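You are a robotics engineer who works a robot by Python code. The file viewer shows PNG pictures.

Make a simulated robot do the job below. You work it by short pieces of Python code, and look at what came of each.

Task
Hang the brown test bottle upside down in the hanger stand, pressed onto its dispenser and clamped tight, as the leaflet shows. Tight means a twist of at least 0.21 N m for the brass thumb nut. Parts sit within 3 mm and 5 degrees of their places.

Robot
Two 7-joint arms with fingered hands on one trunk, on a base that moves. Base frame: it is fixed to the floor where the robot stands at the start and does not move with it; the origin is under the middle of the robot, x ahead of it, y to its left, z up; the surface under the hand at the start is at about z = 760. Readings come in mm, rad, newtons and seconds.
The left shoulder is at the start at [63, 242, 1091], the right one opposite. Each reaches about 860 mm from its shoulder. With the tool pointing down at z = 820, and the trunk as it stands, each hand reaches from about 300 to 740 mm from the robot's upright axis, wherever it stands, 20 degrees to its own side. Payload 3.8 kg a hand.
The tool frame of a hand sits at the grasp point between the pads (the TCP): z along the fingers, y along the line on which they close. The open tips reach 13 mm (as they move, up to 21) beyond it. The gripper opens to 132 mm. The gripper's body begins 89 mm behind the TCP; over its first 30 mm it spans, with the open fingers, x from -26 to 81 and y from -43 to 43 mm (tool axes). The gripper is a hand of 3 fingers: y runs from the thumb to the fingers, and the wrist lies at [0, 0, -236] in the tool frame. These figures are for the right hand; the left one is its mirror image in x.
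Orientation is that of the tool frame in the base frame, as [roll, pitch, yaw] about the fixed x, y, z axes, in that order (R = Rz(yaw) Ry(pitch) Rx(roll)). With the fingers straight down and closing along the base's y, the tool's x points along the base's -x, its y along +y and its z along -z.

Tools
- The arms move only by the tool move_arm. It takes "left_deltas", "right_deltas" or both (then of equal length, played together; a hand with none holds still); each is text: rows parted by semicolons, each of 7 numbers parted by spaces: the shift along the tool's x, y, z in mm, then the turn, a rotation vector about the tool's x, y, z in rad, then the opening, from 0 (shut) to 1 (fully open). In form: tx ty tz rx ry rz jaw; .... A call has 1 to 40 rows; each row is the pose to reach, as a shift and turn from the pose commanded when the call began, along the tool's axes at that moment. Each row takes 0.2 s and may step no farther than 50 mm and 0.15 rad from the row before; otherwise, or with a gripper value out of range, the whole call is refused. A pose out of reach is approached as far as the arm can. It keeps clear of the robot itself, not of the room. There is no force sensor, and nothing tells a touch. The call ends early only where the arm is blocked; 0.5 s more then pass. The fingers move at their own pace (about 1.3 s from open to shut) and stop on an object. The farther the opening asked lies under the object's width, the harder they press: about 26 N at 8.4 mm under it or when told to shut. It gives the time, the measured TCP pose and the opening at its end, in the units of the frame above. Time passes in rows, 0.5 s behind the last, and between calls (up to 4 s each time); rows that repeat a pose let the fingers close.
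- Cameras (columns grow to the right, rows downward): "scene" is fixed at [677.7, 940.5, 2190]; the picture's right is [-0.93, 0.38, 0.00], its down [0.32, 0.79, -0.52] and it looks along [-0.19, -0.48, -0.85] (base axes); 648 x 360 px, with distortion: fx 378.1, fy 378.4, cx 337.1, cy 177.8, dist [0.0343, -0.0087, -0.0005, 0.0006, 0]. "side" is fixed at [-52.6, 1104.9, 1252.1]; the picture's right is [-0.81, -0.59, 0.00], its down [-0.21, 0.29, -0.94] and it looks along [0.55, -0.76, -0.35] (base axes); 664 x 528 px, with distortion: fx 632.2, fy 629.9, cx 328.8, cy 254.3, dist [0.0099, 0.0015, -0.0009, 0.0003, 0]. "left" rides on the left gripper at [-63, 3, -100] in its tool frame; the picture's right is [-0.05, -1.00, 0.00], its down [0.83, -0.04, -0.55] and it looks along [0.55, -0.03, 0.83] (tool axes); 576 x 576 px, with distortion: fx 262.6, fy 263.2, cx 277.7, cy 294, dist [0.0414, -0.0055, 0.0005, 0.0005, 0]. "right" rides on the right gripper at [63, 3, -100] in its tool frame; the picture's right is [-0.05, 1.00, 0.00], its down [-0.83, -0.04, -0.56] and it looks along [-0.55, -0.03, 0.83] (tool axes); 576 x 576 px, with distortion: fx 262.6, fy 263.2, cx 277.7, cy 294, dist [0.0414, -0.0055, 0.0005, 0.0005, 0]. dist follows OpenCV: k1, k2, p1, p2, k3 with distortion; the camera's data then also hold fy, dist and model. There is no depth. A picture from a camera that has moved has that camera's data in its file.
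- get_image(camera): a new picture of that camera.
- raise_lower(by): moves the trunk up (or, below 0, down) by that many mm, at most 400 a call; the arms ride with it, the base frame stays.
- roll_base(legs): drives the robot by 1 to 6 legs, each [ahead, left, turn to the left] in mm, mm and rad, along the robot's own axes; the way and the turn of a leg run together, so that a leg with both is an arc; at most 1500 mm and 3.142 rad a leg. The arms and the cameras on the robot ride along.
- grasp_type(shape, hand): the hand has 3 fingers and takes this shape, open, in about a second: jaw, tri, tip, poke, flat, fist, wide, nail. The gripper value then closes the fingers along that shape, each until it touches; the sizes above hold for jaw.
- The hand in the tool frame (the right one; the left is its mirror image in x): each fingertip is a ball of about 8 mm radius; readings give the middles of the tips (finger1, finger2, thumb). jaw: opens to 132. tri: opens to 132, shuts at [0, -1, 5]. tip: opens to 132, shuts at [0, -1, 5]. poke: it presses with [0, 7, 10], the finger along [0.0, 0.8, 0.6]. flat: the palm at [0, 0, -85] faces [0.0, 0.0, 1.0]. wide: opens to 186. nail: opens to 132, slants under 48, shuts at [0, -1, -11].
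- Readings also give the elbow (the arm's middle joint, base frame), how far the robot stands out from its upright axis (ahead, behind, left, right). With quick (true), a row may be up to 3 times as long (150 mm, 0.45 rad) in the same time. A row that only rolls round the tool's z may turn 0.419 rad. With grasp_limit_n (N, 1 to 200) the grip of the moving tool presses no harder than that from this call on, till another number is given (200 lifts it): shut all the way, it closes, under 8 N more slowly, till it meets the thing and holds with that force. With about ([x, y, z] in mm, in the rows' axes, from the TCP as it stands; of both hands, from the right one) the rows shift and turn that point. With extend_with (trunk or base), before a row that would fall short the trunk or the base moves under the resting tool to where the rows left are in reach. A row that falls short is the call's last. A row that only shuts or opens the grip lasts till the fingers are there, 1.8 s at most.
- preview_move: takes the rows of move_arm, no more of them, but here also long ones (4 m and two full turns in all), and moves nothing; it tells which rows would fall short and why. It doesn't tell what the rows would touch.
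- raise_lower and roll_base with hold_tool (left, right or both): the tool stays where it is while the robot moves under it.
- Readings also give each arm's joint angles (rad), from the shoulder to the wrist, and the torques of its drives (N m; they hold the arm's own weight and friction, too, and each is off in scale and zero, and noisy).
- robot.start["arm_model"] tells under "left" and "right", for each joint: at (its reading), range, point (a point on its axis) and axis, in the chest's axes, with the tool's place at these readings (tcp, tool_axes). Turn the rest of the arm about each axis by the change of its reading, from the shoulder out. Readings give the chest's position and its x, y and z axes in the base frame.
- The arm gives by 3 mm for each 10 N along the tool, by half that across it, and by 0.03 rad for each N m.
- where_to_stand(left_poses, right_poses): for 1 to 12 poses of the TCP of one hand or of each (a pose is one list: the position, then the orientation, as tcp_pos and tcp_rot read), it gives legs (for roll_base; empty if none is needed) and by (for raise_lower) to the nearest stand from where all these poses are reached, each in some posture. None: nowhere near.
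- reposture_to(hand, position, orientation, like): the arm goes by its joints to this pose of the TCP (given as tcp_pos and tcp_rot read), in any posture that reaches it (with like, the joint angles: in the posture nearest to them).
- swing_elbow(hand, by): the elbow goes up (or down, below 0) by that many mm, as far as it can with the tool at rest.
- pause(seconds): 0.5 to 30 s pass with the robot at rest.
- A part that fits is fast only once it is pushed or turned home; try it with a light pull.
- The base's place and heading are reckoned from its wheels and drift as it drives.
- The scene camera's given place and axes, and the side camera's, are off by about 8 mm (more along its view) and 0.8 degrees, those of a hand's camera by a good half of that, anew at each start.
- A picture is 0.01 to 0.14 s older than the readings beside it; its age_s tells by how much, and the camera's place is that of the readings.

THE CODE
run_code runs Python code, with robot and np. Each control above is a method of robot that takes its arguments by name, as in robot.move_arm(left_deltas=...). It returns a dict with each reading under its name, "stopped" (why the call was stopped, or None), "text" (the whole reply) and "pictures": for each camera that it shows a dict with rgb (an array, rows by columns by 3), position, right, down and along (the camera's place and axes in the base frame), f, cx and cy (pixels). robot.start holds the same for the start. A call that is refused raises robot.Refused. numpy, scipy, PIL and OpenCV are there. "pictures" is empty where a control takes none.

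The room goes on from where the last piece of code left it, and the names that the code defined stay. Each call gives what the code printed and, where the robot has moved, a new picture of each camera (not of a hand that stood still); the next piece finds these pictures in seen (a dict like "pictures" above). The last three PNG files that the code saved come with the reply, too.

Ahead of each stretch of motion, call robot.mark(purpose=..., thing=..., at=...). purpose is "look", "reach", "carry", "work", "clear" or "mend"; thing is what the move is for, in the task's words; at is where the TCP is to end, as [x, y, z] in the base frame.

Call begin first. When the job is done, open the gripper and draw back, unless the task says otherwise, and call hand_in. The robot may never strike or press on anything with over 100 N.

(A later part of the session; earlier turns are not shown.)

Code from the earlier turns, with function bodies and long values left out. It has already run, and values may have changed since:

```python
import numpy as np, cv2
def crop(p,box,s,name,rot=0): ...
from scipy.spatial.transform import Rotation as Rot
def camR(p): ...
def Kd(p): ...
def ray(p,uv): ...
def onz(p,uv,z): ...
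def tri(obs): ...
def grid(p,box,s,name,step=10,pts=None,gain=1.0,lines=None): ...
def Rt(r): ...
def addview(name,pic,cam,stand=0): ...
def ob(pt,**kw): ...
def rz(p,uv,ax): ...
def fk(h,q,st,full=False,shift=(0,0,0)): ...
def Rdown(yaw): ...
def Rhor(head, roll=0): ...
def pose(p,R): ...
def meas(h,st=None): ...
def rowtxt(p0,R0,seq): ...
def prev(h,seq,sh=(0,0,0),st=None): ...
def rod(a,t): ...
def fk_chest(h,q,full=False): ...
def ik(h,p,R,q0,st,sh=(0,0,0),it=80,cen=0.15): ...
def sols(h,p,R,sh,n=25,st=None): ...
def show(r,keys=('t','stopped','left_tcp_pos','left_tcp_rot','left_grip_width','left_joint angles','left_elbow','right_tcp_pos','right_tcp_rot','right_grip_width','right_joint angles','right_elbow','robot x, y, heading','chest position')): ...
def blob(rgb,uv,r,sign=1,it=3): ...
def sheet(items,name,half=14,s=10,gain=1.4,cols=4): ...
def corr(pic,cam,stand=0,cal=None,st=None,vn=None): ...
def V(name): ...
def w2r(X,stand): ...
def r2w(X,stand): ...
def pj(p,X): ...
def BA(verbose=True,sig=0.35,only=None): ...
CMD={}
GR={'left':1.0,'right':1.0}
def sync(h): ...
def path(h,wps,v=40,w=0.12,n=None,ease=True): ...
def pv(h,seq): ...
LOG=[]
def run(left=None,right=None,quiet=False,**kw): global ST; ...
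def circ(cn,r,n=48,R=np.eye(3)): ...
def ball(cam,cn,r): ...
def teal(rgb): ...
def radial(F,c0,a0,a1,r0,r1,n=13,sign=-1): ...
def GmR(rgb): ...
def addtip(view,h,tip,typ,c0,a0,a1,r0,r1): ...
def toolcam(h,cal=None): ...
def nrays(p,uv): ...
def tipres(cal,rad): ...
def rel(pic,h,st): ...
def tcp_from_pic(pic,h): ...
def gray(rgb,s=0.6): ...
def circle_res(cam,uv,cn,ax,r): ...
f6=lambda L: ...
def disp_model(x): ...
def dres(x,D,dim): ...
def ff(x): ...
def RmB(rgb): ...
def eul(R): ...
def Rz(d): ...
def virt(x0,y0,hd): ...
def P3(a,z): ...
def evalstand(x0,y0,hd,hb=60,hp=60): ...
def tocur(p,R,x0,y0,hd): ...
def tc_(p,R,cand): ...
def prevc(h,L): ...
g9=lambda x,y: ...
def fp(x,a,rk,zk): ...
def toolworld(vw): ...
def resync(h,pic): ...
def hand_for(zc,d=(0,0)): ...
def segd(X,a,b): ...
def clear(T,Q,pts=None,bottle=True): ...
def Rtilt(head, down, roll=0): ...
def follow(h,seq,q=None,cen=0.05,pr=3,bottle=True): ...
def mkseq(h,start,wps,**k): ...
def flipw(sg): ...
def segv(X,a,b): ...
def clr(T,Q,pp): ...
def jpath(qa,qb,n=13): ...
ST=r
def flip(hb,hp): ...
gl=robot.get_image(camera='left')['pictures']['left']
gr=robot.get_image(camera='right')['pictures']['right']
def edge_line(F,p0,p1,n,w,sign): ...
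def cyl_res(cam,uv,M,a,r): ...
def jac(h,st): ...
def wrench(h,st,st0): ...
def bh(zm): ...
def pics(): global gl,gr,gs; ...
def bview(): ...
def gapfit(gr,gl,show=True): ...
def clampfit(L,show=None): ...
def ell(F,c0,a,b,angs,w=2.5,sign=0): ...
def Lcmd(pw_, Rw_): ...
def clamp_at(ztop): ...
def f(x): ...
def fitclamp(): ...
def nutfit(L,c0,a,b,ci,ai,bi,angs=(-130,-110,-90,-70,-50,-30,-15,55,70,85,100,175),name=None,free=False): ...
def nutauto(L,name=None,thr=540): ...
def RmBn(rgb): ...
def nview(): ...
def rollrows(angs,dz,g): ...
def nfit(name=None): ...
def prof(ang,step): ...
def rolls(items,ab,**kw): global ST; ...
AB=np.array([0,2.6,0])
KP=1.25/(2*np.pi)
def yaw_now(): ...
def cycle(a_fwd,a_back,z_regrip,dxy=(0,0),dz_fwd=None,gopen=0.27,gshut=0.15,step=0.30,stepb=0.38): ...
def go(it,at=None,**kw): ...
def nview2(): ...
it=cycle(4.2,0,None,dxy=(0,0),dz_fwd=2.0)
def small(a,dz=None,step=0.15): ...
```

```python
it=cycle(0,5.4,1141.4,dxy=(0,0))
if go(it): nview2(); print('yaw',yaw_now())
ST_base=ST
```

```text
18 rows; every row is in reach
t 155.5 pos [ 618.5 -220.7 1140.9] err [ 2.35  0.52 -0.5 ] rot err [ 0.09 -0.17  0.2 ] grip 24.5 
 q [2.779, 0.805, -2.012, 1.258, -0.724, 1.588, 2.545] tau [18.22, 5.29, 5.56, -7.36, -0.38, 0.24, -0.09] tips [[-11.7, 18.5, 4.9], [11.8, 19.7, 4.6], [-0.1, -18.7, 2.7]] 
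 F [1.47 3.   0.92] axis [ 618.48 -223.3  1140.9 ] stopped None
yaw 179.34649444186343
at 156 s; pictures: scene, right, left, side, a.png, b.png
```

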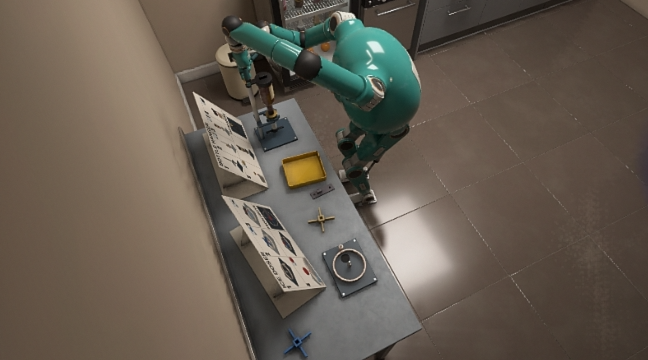

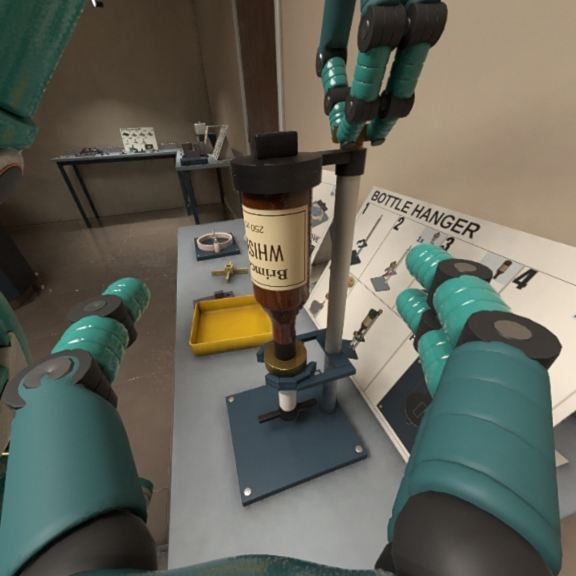

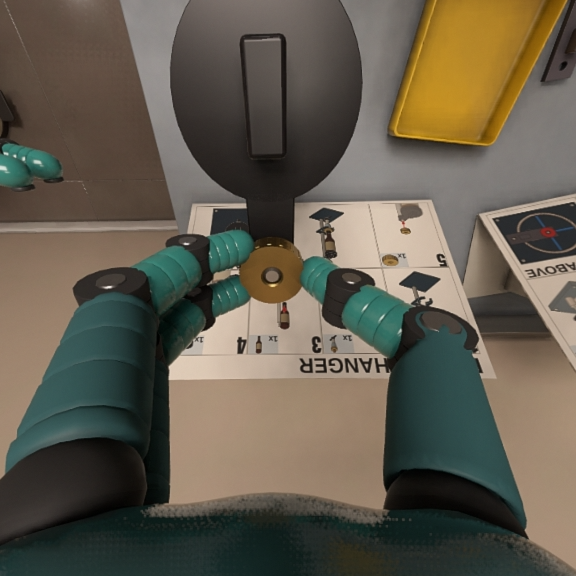

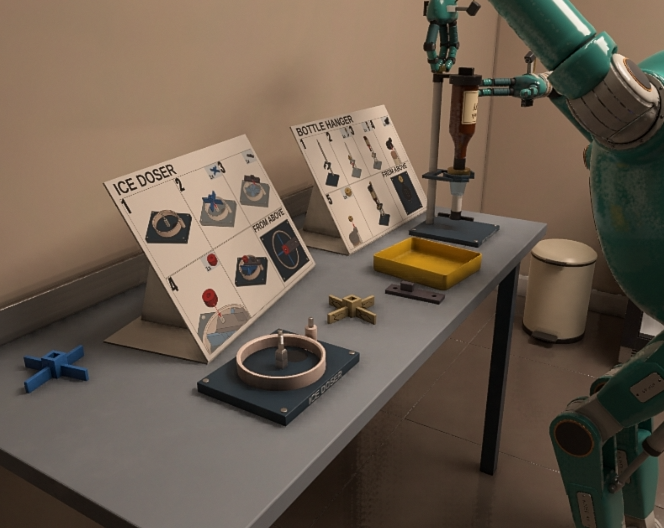

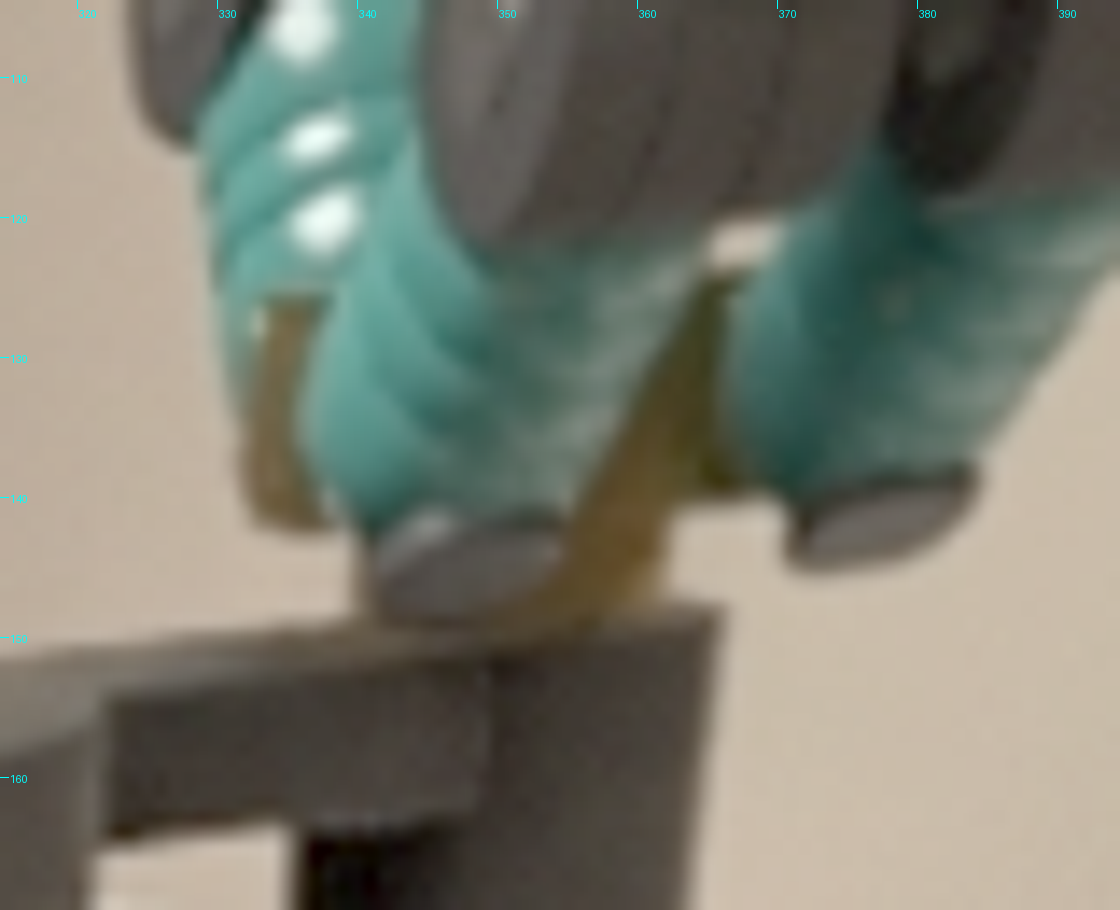

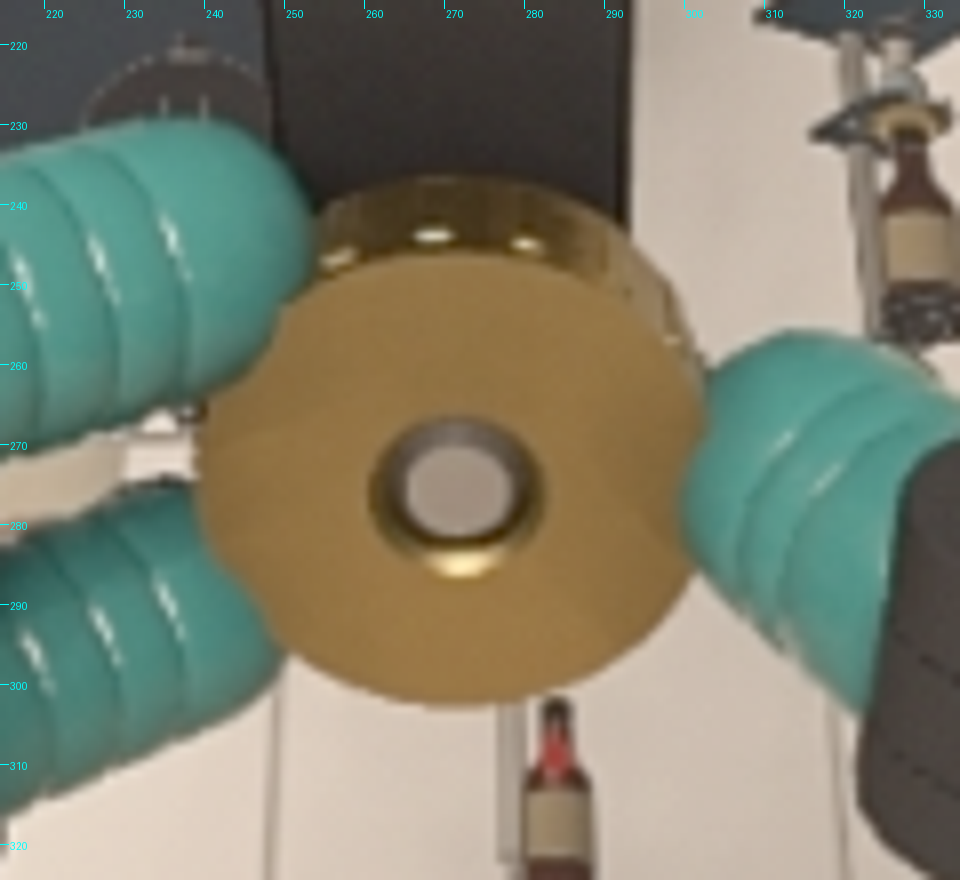

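```python
TQ=[]
tot=0
for k in range(10):
    r=small(0.45,dz=0.45 if k<2 else None); tot+=0.45
    TQ.append((tot,r['left_joint torques'][6]))
    if r['left_joint torques'][6]<-0.25 or r['stopped']: break
print(TQ)
nview2(); print('yaw',yaw_now())
```

```text
t 156.5 pos [ 620.2 -222.7 1141.3] err [ 2.92 -1.21  0.35] rot err [ 0.16 -0.01  0.14] grip 24.0 
 q [2.723, 0.817, -1.913, 1.244, -0.791, 1.632, 2.128] tau [17.92, 4.43, 7.24, -8.04, -0.55, -0.44, -0.15] tips [[-11.7, 18.5, 4.9], [11.8, 19.0, 4.9], [-0.1, -18.7, 2.7]] 
 F [3.38 0.39 1.61] axis [ 619.05 -225.03 1141.29] stopped None
t 157.5 pos [ 620.9 -222.1 1140.7] err [2.73 0.13 0.2 ] rot err [0.07 0.01 0.08] grip 24.1 
 q [2.672, 0.833, -1.819, 1.246, -0.852, 1.667, 1.712] tau [17.11, 5.61, 6.86, -5.69, -0.42, 0.04, -0.17] tips [[-11.7, 18.5, 4.9], [11.8, 19.0, 4.9], [-0.1, -18.7, 2.7]] 
 F [ 1.62  1.98 -0.8 ] axis [ 618.85 -223.7  1140.7 ] stopped None
t 158.6 pos [ 620.9 -223.  1141.1] err [2.24 0.28 0.69] rot err [ 0.04  0.1  -0.15] grip 24.1 
 q [2.634, 0.834, -1.754, 1.241, -0.894, 1.693, 1.279] tau [16.33, 3.38, 6.18, -5.01, -0.24, -0.1, -0.1] tips [[-11.7, 18.5, 4.9], [11.8, 19.0, 4.9], [-0.1, -18.7, 2.7]] 
 F [ 1.13  0.83 -4.36] axis [ 618.36 -223.53 1141.1 ] stopped None
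t 159.7 pos [ 620.4 -224.4 1140.5] err [1.75 0.04 0.18] rot err [ 0.06  0.02 -0.09] grip 23.9 
 q [2.588, 0.836, -1.665, 1.239, -0.949, 1.733, 0.86] tau [17.48, 4.15, 7.88, -3.91, 0.13, -0.51, -0.13] tips [[-11.7, 18.5, 4.9], [11.8, 19.0, 4.9], [-0.1, -18.7, 2.7]] 
 F [ 0.28 -1.34 -1.98] axis [ 617.88 -223.78 1140.5 ] stopped None
t 160.7 pos [ 619.7 -224.4 1140.3] err [1.58 1.07 0.07] rot err [ 0.1   0.03 -0.26] grip 24.2 
 q [2.559, 0.836, -1.611, 1.241, -0.983, 1.754, 0.428] tau [17.63, 2.51, 8.62, -4.09, 0.17, -0.44, -0.16] tips [[-11.7, 18.5, 4.9], [11.8, 19.0, 4.9], [-0.1, -18.7, 2.7]] 
 F [-0.29 -1.68 -1.49] axis [ 617.7  -222.73 1140.3 ] stopped None
t 161.6 pos [ 619.4 -225.1 1139.7] err [ 2.2   1.08 -0.44] rot err [0.26 0.06 0.25] grip 24.2 
 q [2.515, 0.831, -1.532, 1.237, -1.031, 1.794, 0.01] tau [17.79, 2.64, 8.77, -4.33, 0.07, -0.77, -0.16] tips [[-11.7, 18.5, 4.9], [11.8, 19.0, 4.9], [-0.1, -18.7, 2.7]] 
 F [ 0.67 -2.69 -1.07] axis [ 618.31 -222.74 1139.71] stopped None
t 162.5 pos [ 618.2 -224.9 1140.3] err [2.13 1.52 0.25] rot err [ 0.03 -0.12  0.07] grip 24.3 
 q [2.473, 0.836, -1.452, 1.25, -1.079, 1.822, -0.415] tau [17.91, 3.54, 8.29, -3.22, -0.11, -0.31, -0.17] tips [[-11.7, 18.5, 4.9], [11.8, 19.0, 4.9], [-0.1, -18.7, 2.7]] 
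 F [ 0.34 -0.6  -1.25] axis [ 618.25 -222.3  1140.3 ] stopped None
t 163.6 pos [ 617.4 -225.3 1140.9] err [2.46 0.84 0.94] rot err [ 0.13 -0.07 -0.16] grip 24.5 
 q [2.456, 0.834, -1.41, 1.253, -1.103, 1.845, -0.857] tau [18.26, 4.18, 8.07, -3.76, -0.14, -0.24, -0.1] tips [[-11.7, 18.5, 4.9], [11.8, 19.0, 4.9], [-0.1, -18.7, 2.7]] 
 F [ 0.55 -0.1  -0.54] axis [ 618.58 -222.98 1140.91] stopped None
t 164.6 pos [ 615.6 -224.3 1139.7] err [ 1.55  1.09 -0.17] rot err [ 0.11 -0.24 -0.16] grip 24.9 
 q [2.463, 0.84, -1.422, 1.26, -1.096, 1.838, -1.306] tau [17.82, 5.01, 8.57, -2.95, -0.02, -0.24, -0.13] tips [[-11.7, 18.3, 4.3], [11.8, 19.0, 4.9], [-0.1, -18.7, 2.7]] 
 F [-0.   -0.16 -0.43] axis [ 617.67 -222.73 1139.71] stopped None
t 165.7 pos [ 616.  -223.1 1138.8] err [ 2.43  1.24 -0.98] rot err [ 0.02 -0.09  0.01] grip 24.9 
 q [2.47, 0.845, -1.435, 1.267, -1.086, 1.833, -1.754] tau [17.29, 4.04, 8.59, -2.15, 0.38, 0.01, -0.2] tips [[-12.2, 19.9, 4.8], [11.9, 17.7, 5.1], [-0.1, -18.7, 2.7]] 
 F [-2.15  0.01 -1.91] axis [ 618.55 -222.58 1138.8 ] stopped None
[(0.45, -0.15), (0.9, -0.17), (1.35, -0.1), (1.8, -0.13), (2.25, -0.16), (2.7, -0.16), (3.1500000000000004, -0.17), (3.6000000000000005, -0.1), (4.050000000000001, -0.13), (4.500000000000001, -0.2)]
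yaw -78.48451336700698
at 166 s; pictures: scene, right, left, side, a.png, b.png
```

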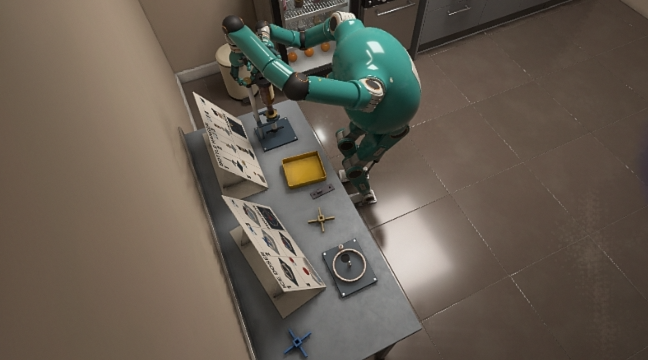

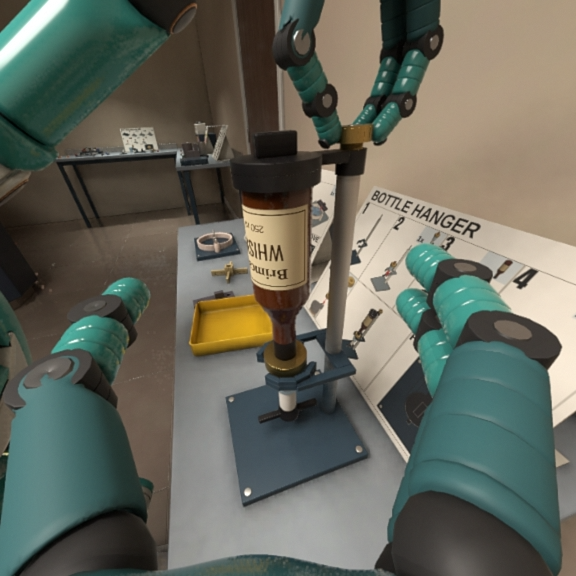

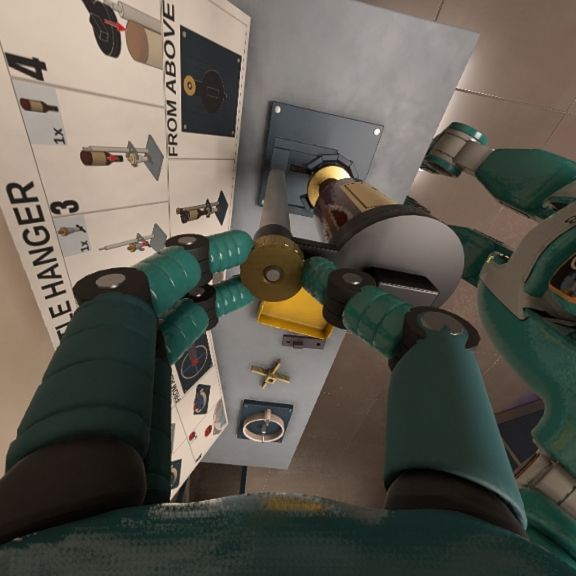

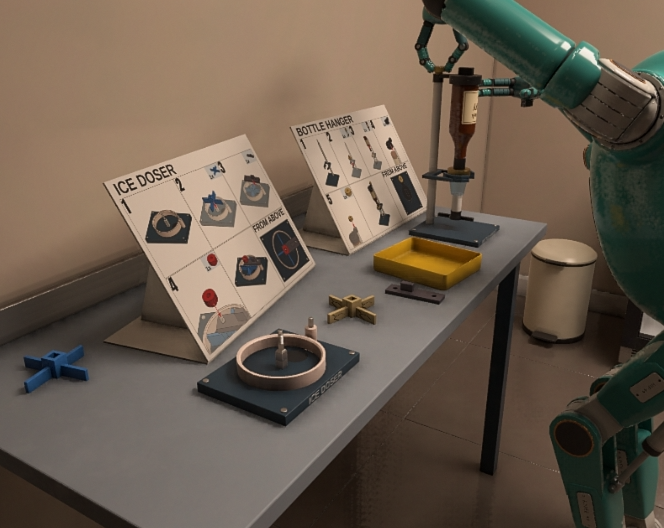

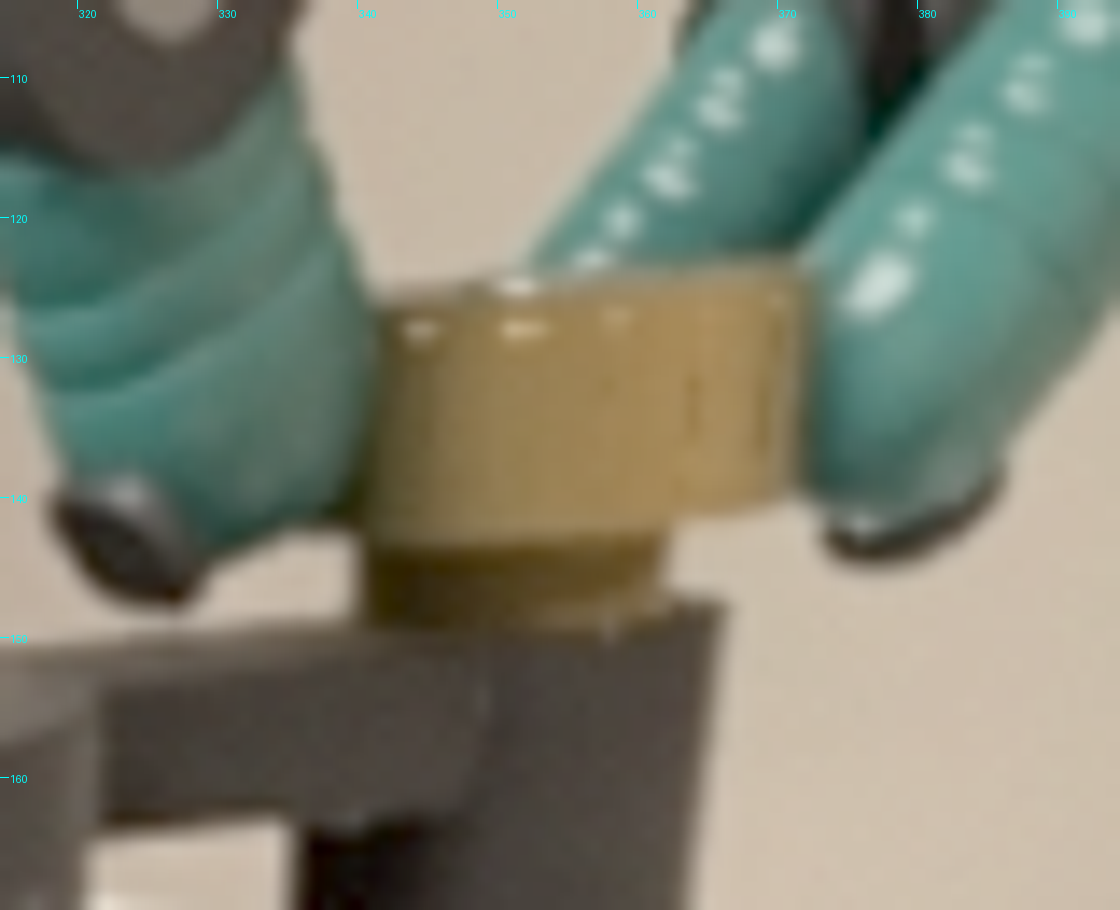

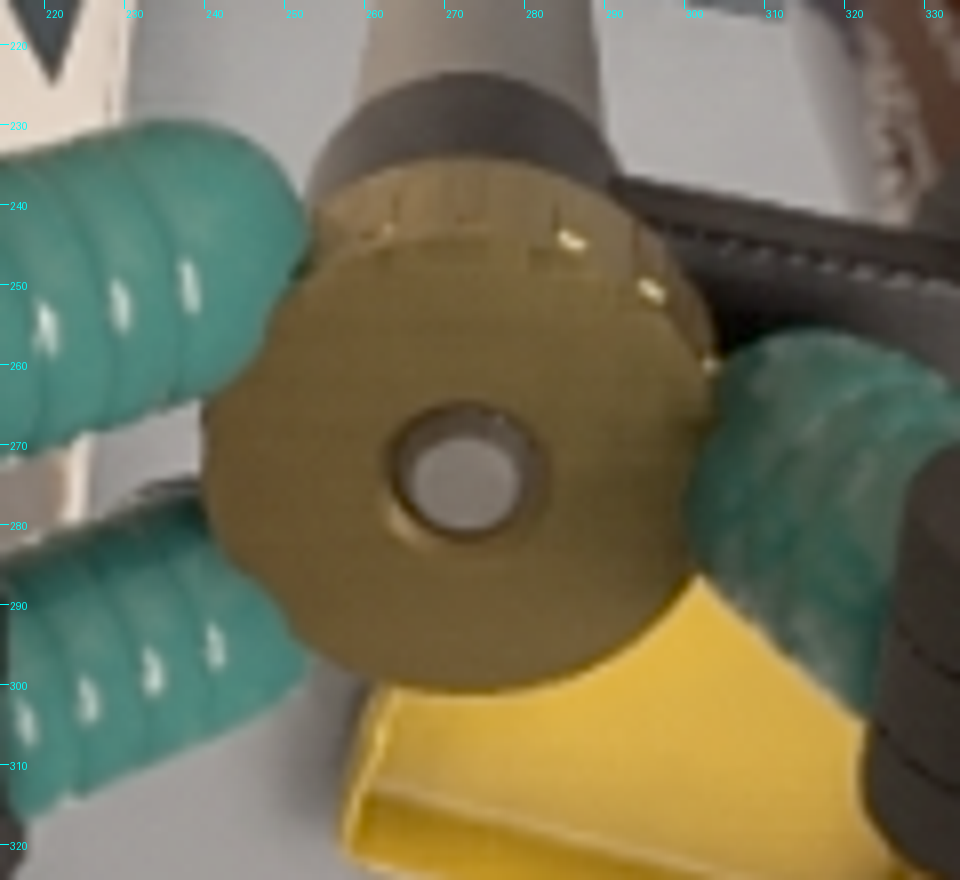

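```python
for k in range(3):
    r=small(0.3,dz=0.15); tot+=0.3
    TQ.append((tot,r['left_joint torques'][6]))
    if r['left_joint torques'][6]<-0.36 or r['stopped']: break
print(TQ)
nview2(); print('yaw',yaw_now())
```

```text
t 166.5 pos [ 615.5 -222.6 1139.4] err [ 1.97  0.96 -0.23] rot err [ 0.17 -0.05  0.13] grip 23.9 
 q [2.442, 0.843, -1.384, 1.269, -1.117, 1.857, -2.037] tau [17.48, 1.85, 9.21, -1.77, 0.85, -0.15, -0.28] tips [[-12.2, 19.9, 4.8], [11.9, 17.7, 5.1], [-0.1, -18.7, 2.7]] 
 F [-4.04 -1.71 -2.33] axis [ 618.09 -222.85 1139.4 ] stopped None
t 167.2 pos [ 615.9 -222.3 1139.5] err [2.18 0.51 0.02] rot err [-0.08 -0.19  0.64] grip 23.3 
 q [2.454, 0.85, -1.417, 1.274, -1.096, 1.834, -2.339] tau [18.6, 2.12, 8.87, -1.7, 0.55, 0.0, -0.33] tips [[-12.6, 19.5, 4.5], [11.9, 17.7, 5.1], [-0.1, -18.7, 2.7]] 
 F [-3.17 -0.75 -1.22] axis [ 618.31 -223.28 1139.51] stopped None
t 168.0 pos [ 616.9 -219.9 1139.9] err [2.77 2.25 0.57] rot err [ 0.07 -0.01  0.36] grip 23.7 
 q [2.45, 0.848, -1.401, 1.264, -1.105, 1.85, -2.646] tau [18.18, 1.34, 9.67, -0.99, 0.98, -0.39, -0.27] tips [[-11.9, 21.0, 4.1], [11.7, 16.8, 4.4], [-0.1, -18.7, 2.7]] 
 F [-4.38 -3.   -1.77] axis [ 618.9  -221.56 1139.9 ] stopped None
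[(0.45, -0.15), (0.9, -0.17), (1.35, -0.1), (1.8, -0.13), (2.25, -0.16), (2.7, -0.16), (3.1500000000000004, -0.17), (3.6000000000000005, -0.1), (4.050000000000001, -0.13), (4.500000000000001, -0.2), (4.800000000000001, -0.28), (5.1000000000000005, -0.33), (5.4, -0.27)]
yaw -130.05071492878108
at 168 s; pictures: scene, right, left, side, a.png, b.png
```

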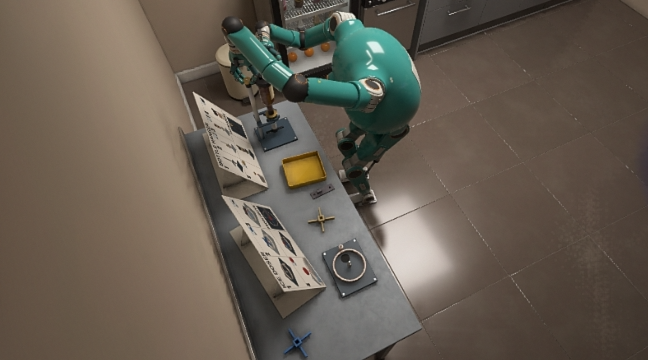

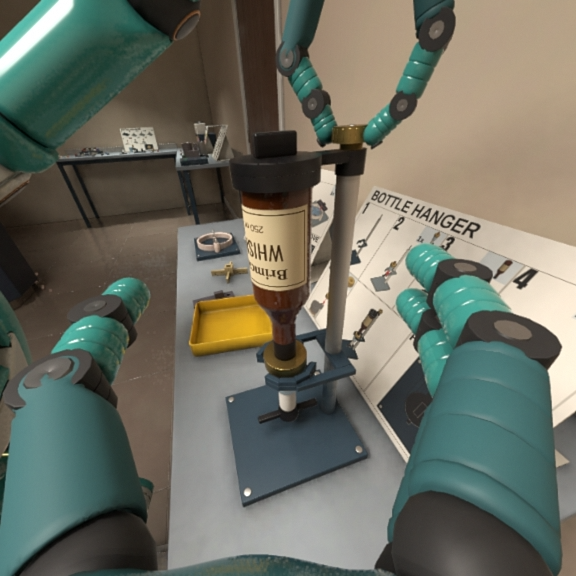

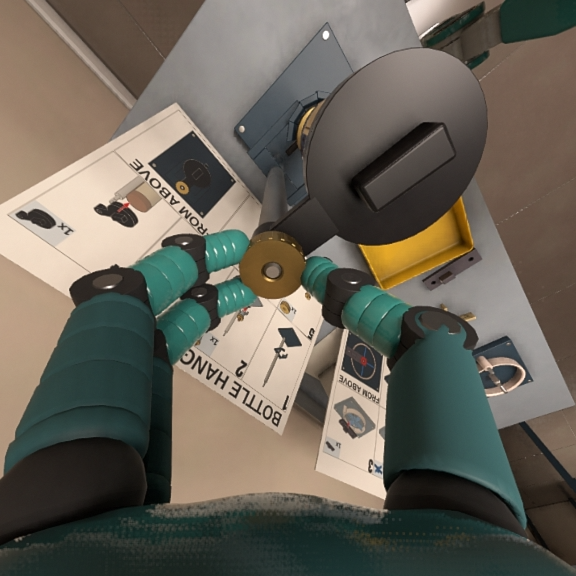

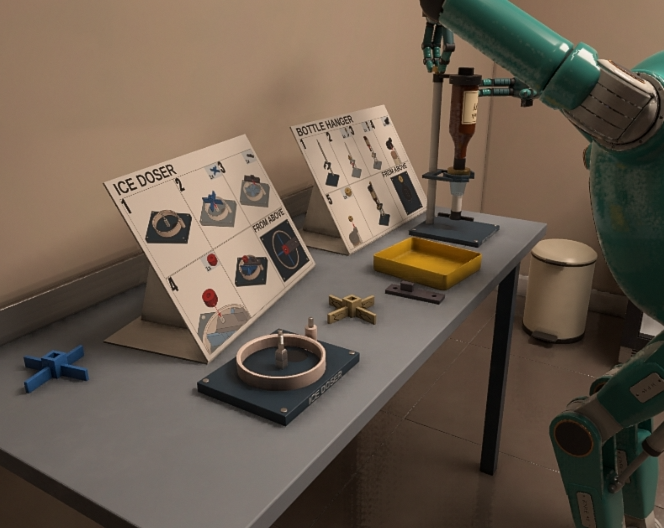

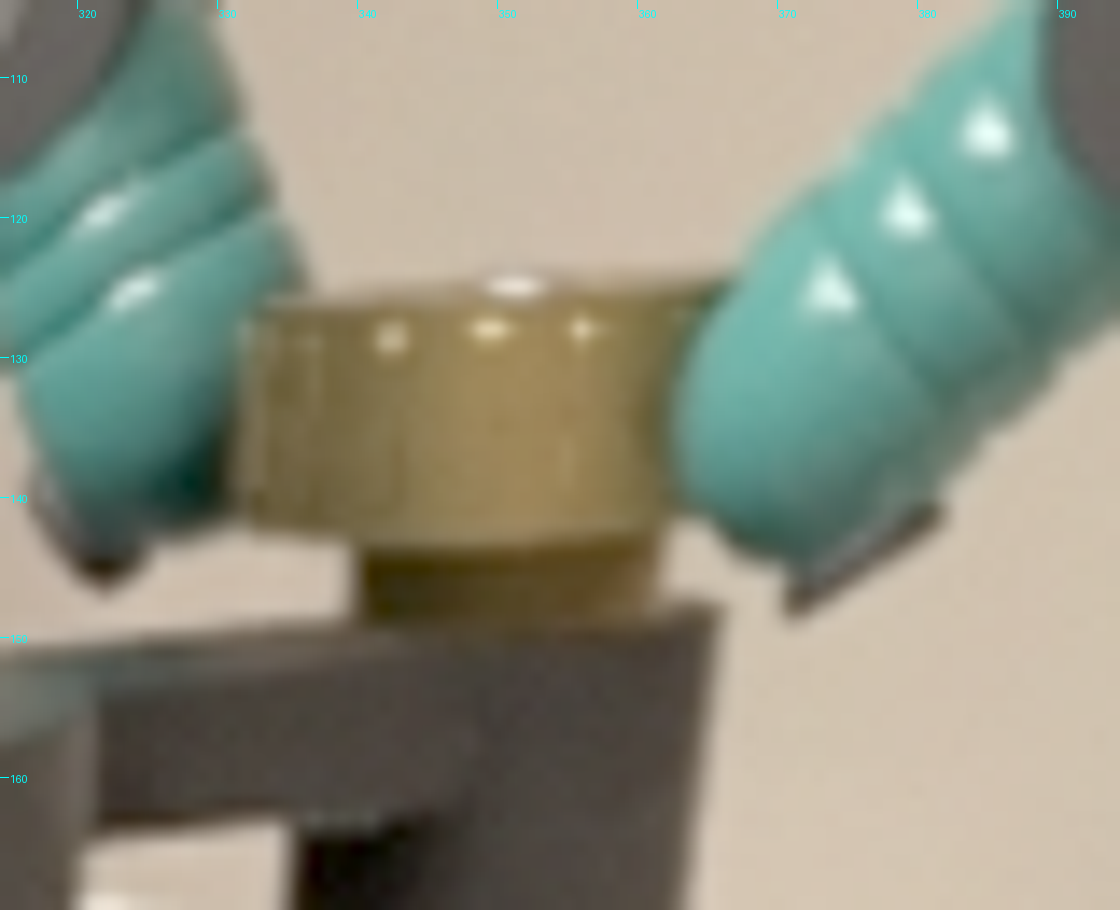

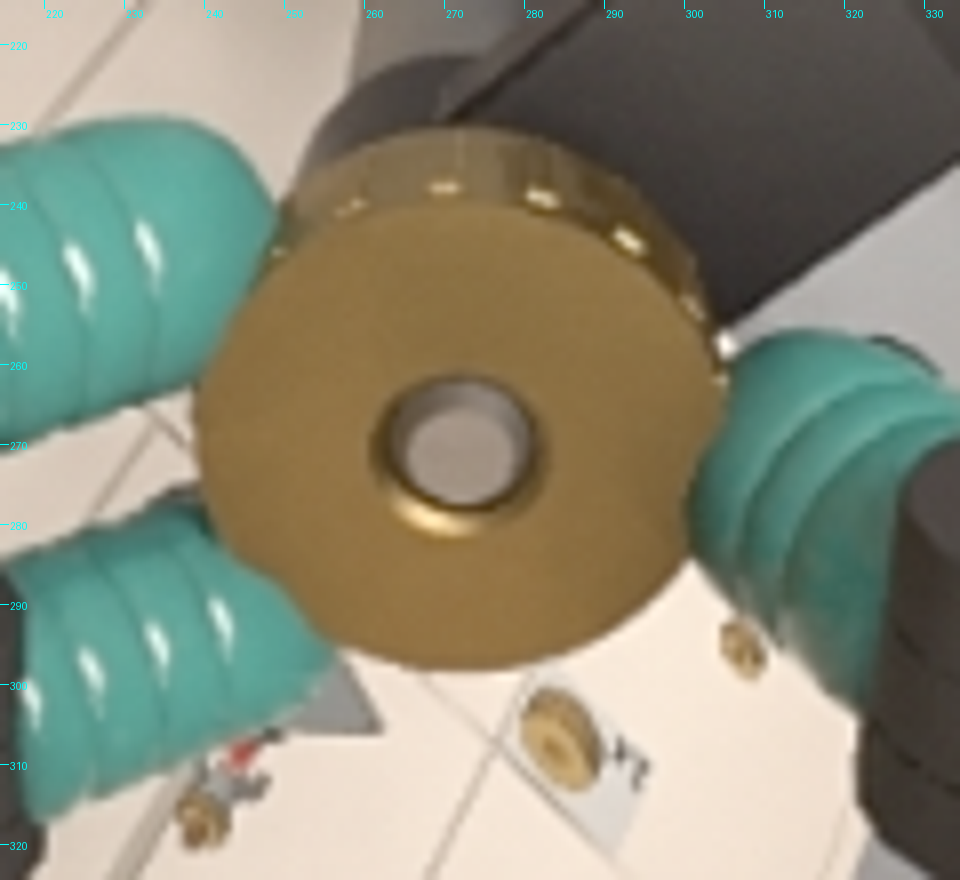

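```python
print([list(r['pictures'].keys()) for r in LOG[-6:]])
g=robot.get_image(camera='left'); print([k for k in g.keys()])
from PIL import Image, ImageDraw
def tile(rs,cam,box,sc,name,gain=1.5,cols=3):
    ims=[]
    for r in rs:
        if cam not in r['pictures']: continue
        a=r['pictures'][cam]['rgb'][box[1]:box[3],box[0]:box[2]].astype(np.float32)*gain
        im=Image.fromarray(np.clip(a,0,255).astype(np.uint8)).resize(((box[2]-box[0])*sc,(box[3]-box[1])*sc),Image.BICUBIC)
        ImageDraw.Draw(im).text((4,4),f"t={r['t']} q7={r['left_joint angles'][6]} tau={r['left_joint torques'][6]}",fill=(255,0,0)); ims.append(im)
    if not ims: print('none for',cam); return
    w,h=ims[0].size; rows=(len(ims)+cols-1)//cols; S=Image.new('RGB',(w*cols,h*rows))
    for i,im in enumerate(ims): S.paste(im,((i%cols)*w,(i//cols)*h))
    S.save(name)
tile(LOG[-6:],'left',(230,220,315,310),6,'a.png')
tile(LOG[-6:],'right',(325,115,385,160),8,'b.png',gain=1.8)
```

```text
[[], [], [], [], [], []]
['stopped', 'text', 'taken', 'pictures']
none for left
none for right
at 168 s; pictures: none, as the robot has not moved
```

```python
def tq(n=3):
    out=[]
    for i in range(n):
        r=robot.pause(seconds=0.5); out.append(r['left_joint torques'])
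    print('t',r['t'],'tau7',[o[6] for o in out],'mean',np.mean(out,0).round(3),'q7',r['left_joint angles'][6],'grip',r['left_grip_width'],r['left_fingertips'])
    return np.array(out)
T1=tq(3)
pics(); GA=(gl,gr)
grid(gl,(230,220,315,310),12,'a.png',gain=1.5); grid(gr,(325,115,385,160),18,'b.png',gain=1.8)
print([ (r['t'],r['left_joint torques'][6],r['left_joint angles'][6]) for r in LOG[-32:] if 'left_joint torques' in r])
```

```text
t 169.5 tau7 [-0.26, -0.26, -0.23] mean [18.4   1.5   9.31 -1.1   1.04 -0.15 -0.25] q7 -2.649 grip 22.8 [[-11.3, 21.2, 5.3], [11.8, 17.4, 4.6], [-0.1, -18.7, 2.7]]
[(92.2, -0.12, -0.141), (96.9, -0.09, -0.244), (99.6, -0.12, -0.194), (101.3, -0.12, -0.208), (103.2, -0.11, -0.208), (104.5, -0.16, -0.243), (108.8, -0.09, 2.613), (110.1, -0.09, 2.635), (111.1, -0.15, 2.641), (112.0, -0.11, 2.648), (112.8, -0.15, 2.649), (116.1, -0.18, -0.456), (123.4, -0.13, 2.55), (133.3, -0.12, 2.536), (143.0, -0.12, 2.539), (146.6, -0.15, -1.445), (147.7, -0.19, -2.035), (148.9, -0.17, -2.642), (155.5, -0.09, 2.545), (156.5, -0.15, 2.128), (157.5, -0.17, 1.712), (158.6, -0.1, 1.279), (159.7, -0.13, 0.86), (160.7, -0.16, 0.428), (161.6, -0.16, 0.01), (162.5, -0.17, -0.415), (163.6, -0.1, -0.857), (164.6, -0.13, -1.306), (165.7, -0.2, -1.754), (166.5, -0.28, -2.037), (167.2, -0.33, -2.339), (168.0, -0.27, -2.646)]
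at 169 s; pictures: scene, side, a.png, b.png
```

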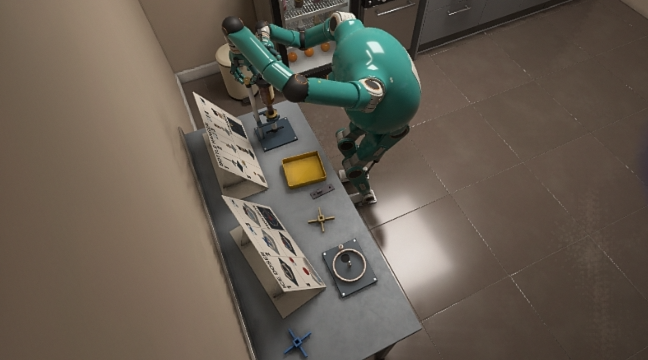

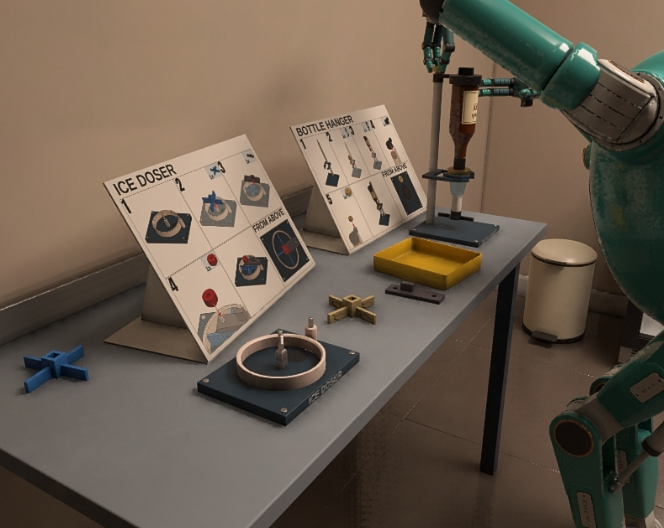

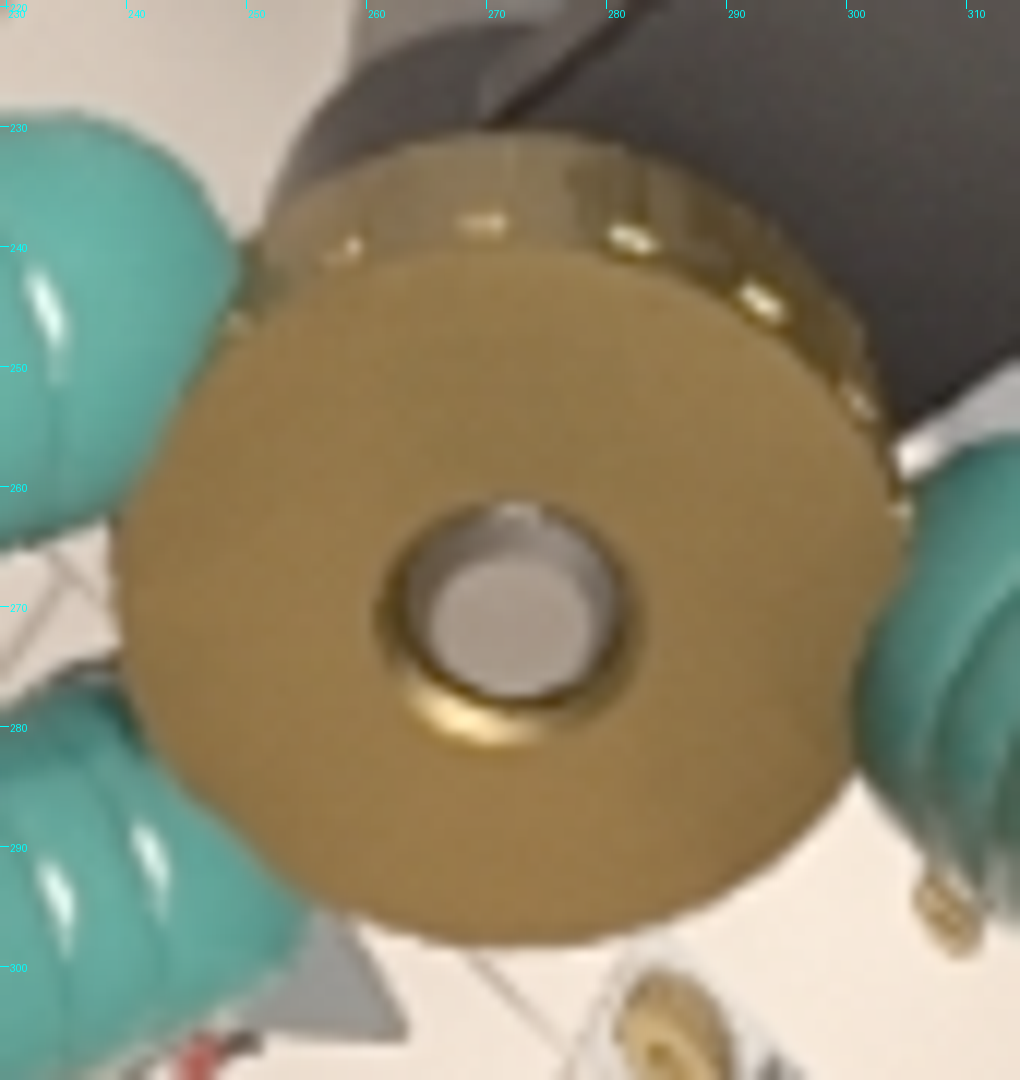

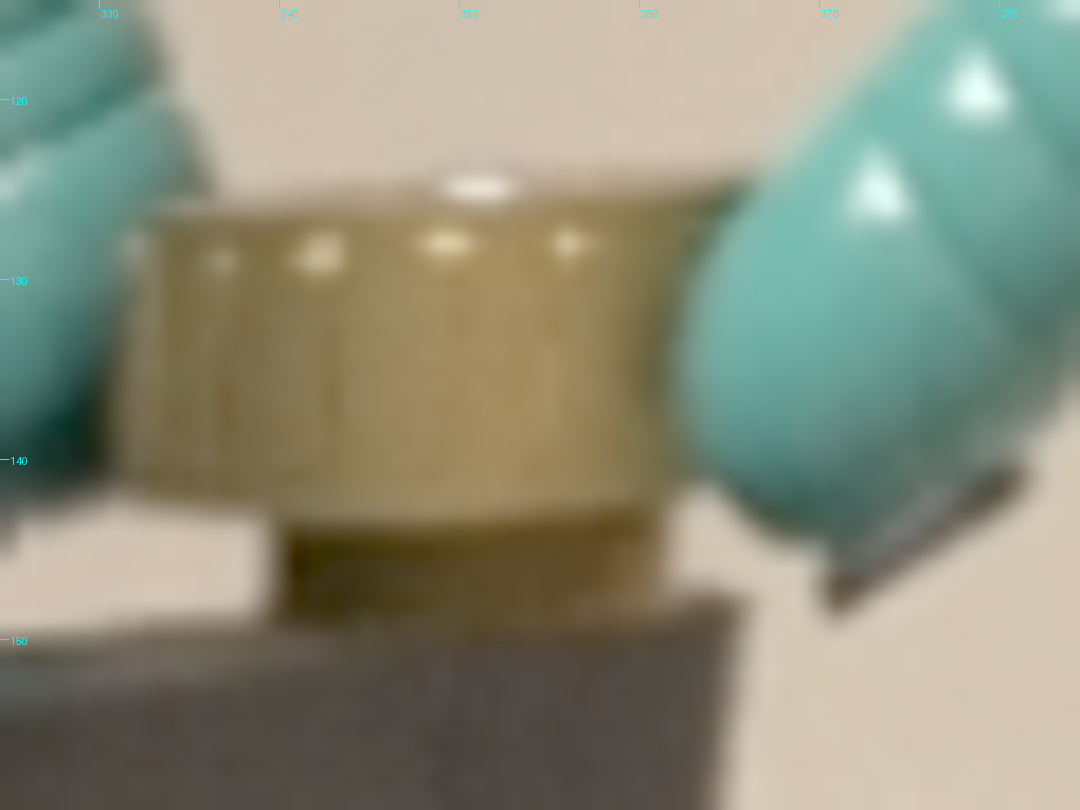

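```python
it=cycle(0,1.5,1140.6,dxy=(0,0),gshut=0.0,stepb=0.3)
it=it+[it[-1]]*2
if go(it):
    T2=tq(2); pics(); GB=(gl,gr); print('yaw',yaw_now())
    grid(gl,(230,220,315,310),12,'a.png',gain=1.5); grid(gr,(315,105,395,170),14,'b.png',gain=1.8)
```

```text
11 rows; every row is in reach
t 173.6 pos [ 617.1 -225.4 1141.9] err [2.79 0.28 1.3 ] rot err [-0.02  0.02  0.07] grip 19.7 
 q [2.55, 0.841, -1.595, 1.255, -0.99, 1.756, -1.204] tau [17.71, 4.76, 7.91, -3.95, -0.01, -0.28, -0.11] tips [[-12.4, 18.4, 5.1], [11.8, 17.4, 4.6], [-0.4, -18.1, 4.2]] 
 F [ 0.32 -0.22 -1.1 ] axis [ 618.91 -223.53 1141.9 ] stopped None
t 174.7 tau7 [-0.14, -0.13] mean [18.04  4.11  7.82 -4.38  0.   -0.18 -0.14] q7 -1.204 grip 19.3 [[-12.4, 18.4, 5.1], [11.8, 17.4, 4.6], [-0.4, -18.1, 4.2]]
yaw -44.10704565915761
at 175 s; pictures: scene, right, left, side, a.png, b.png
```

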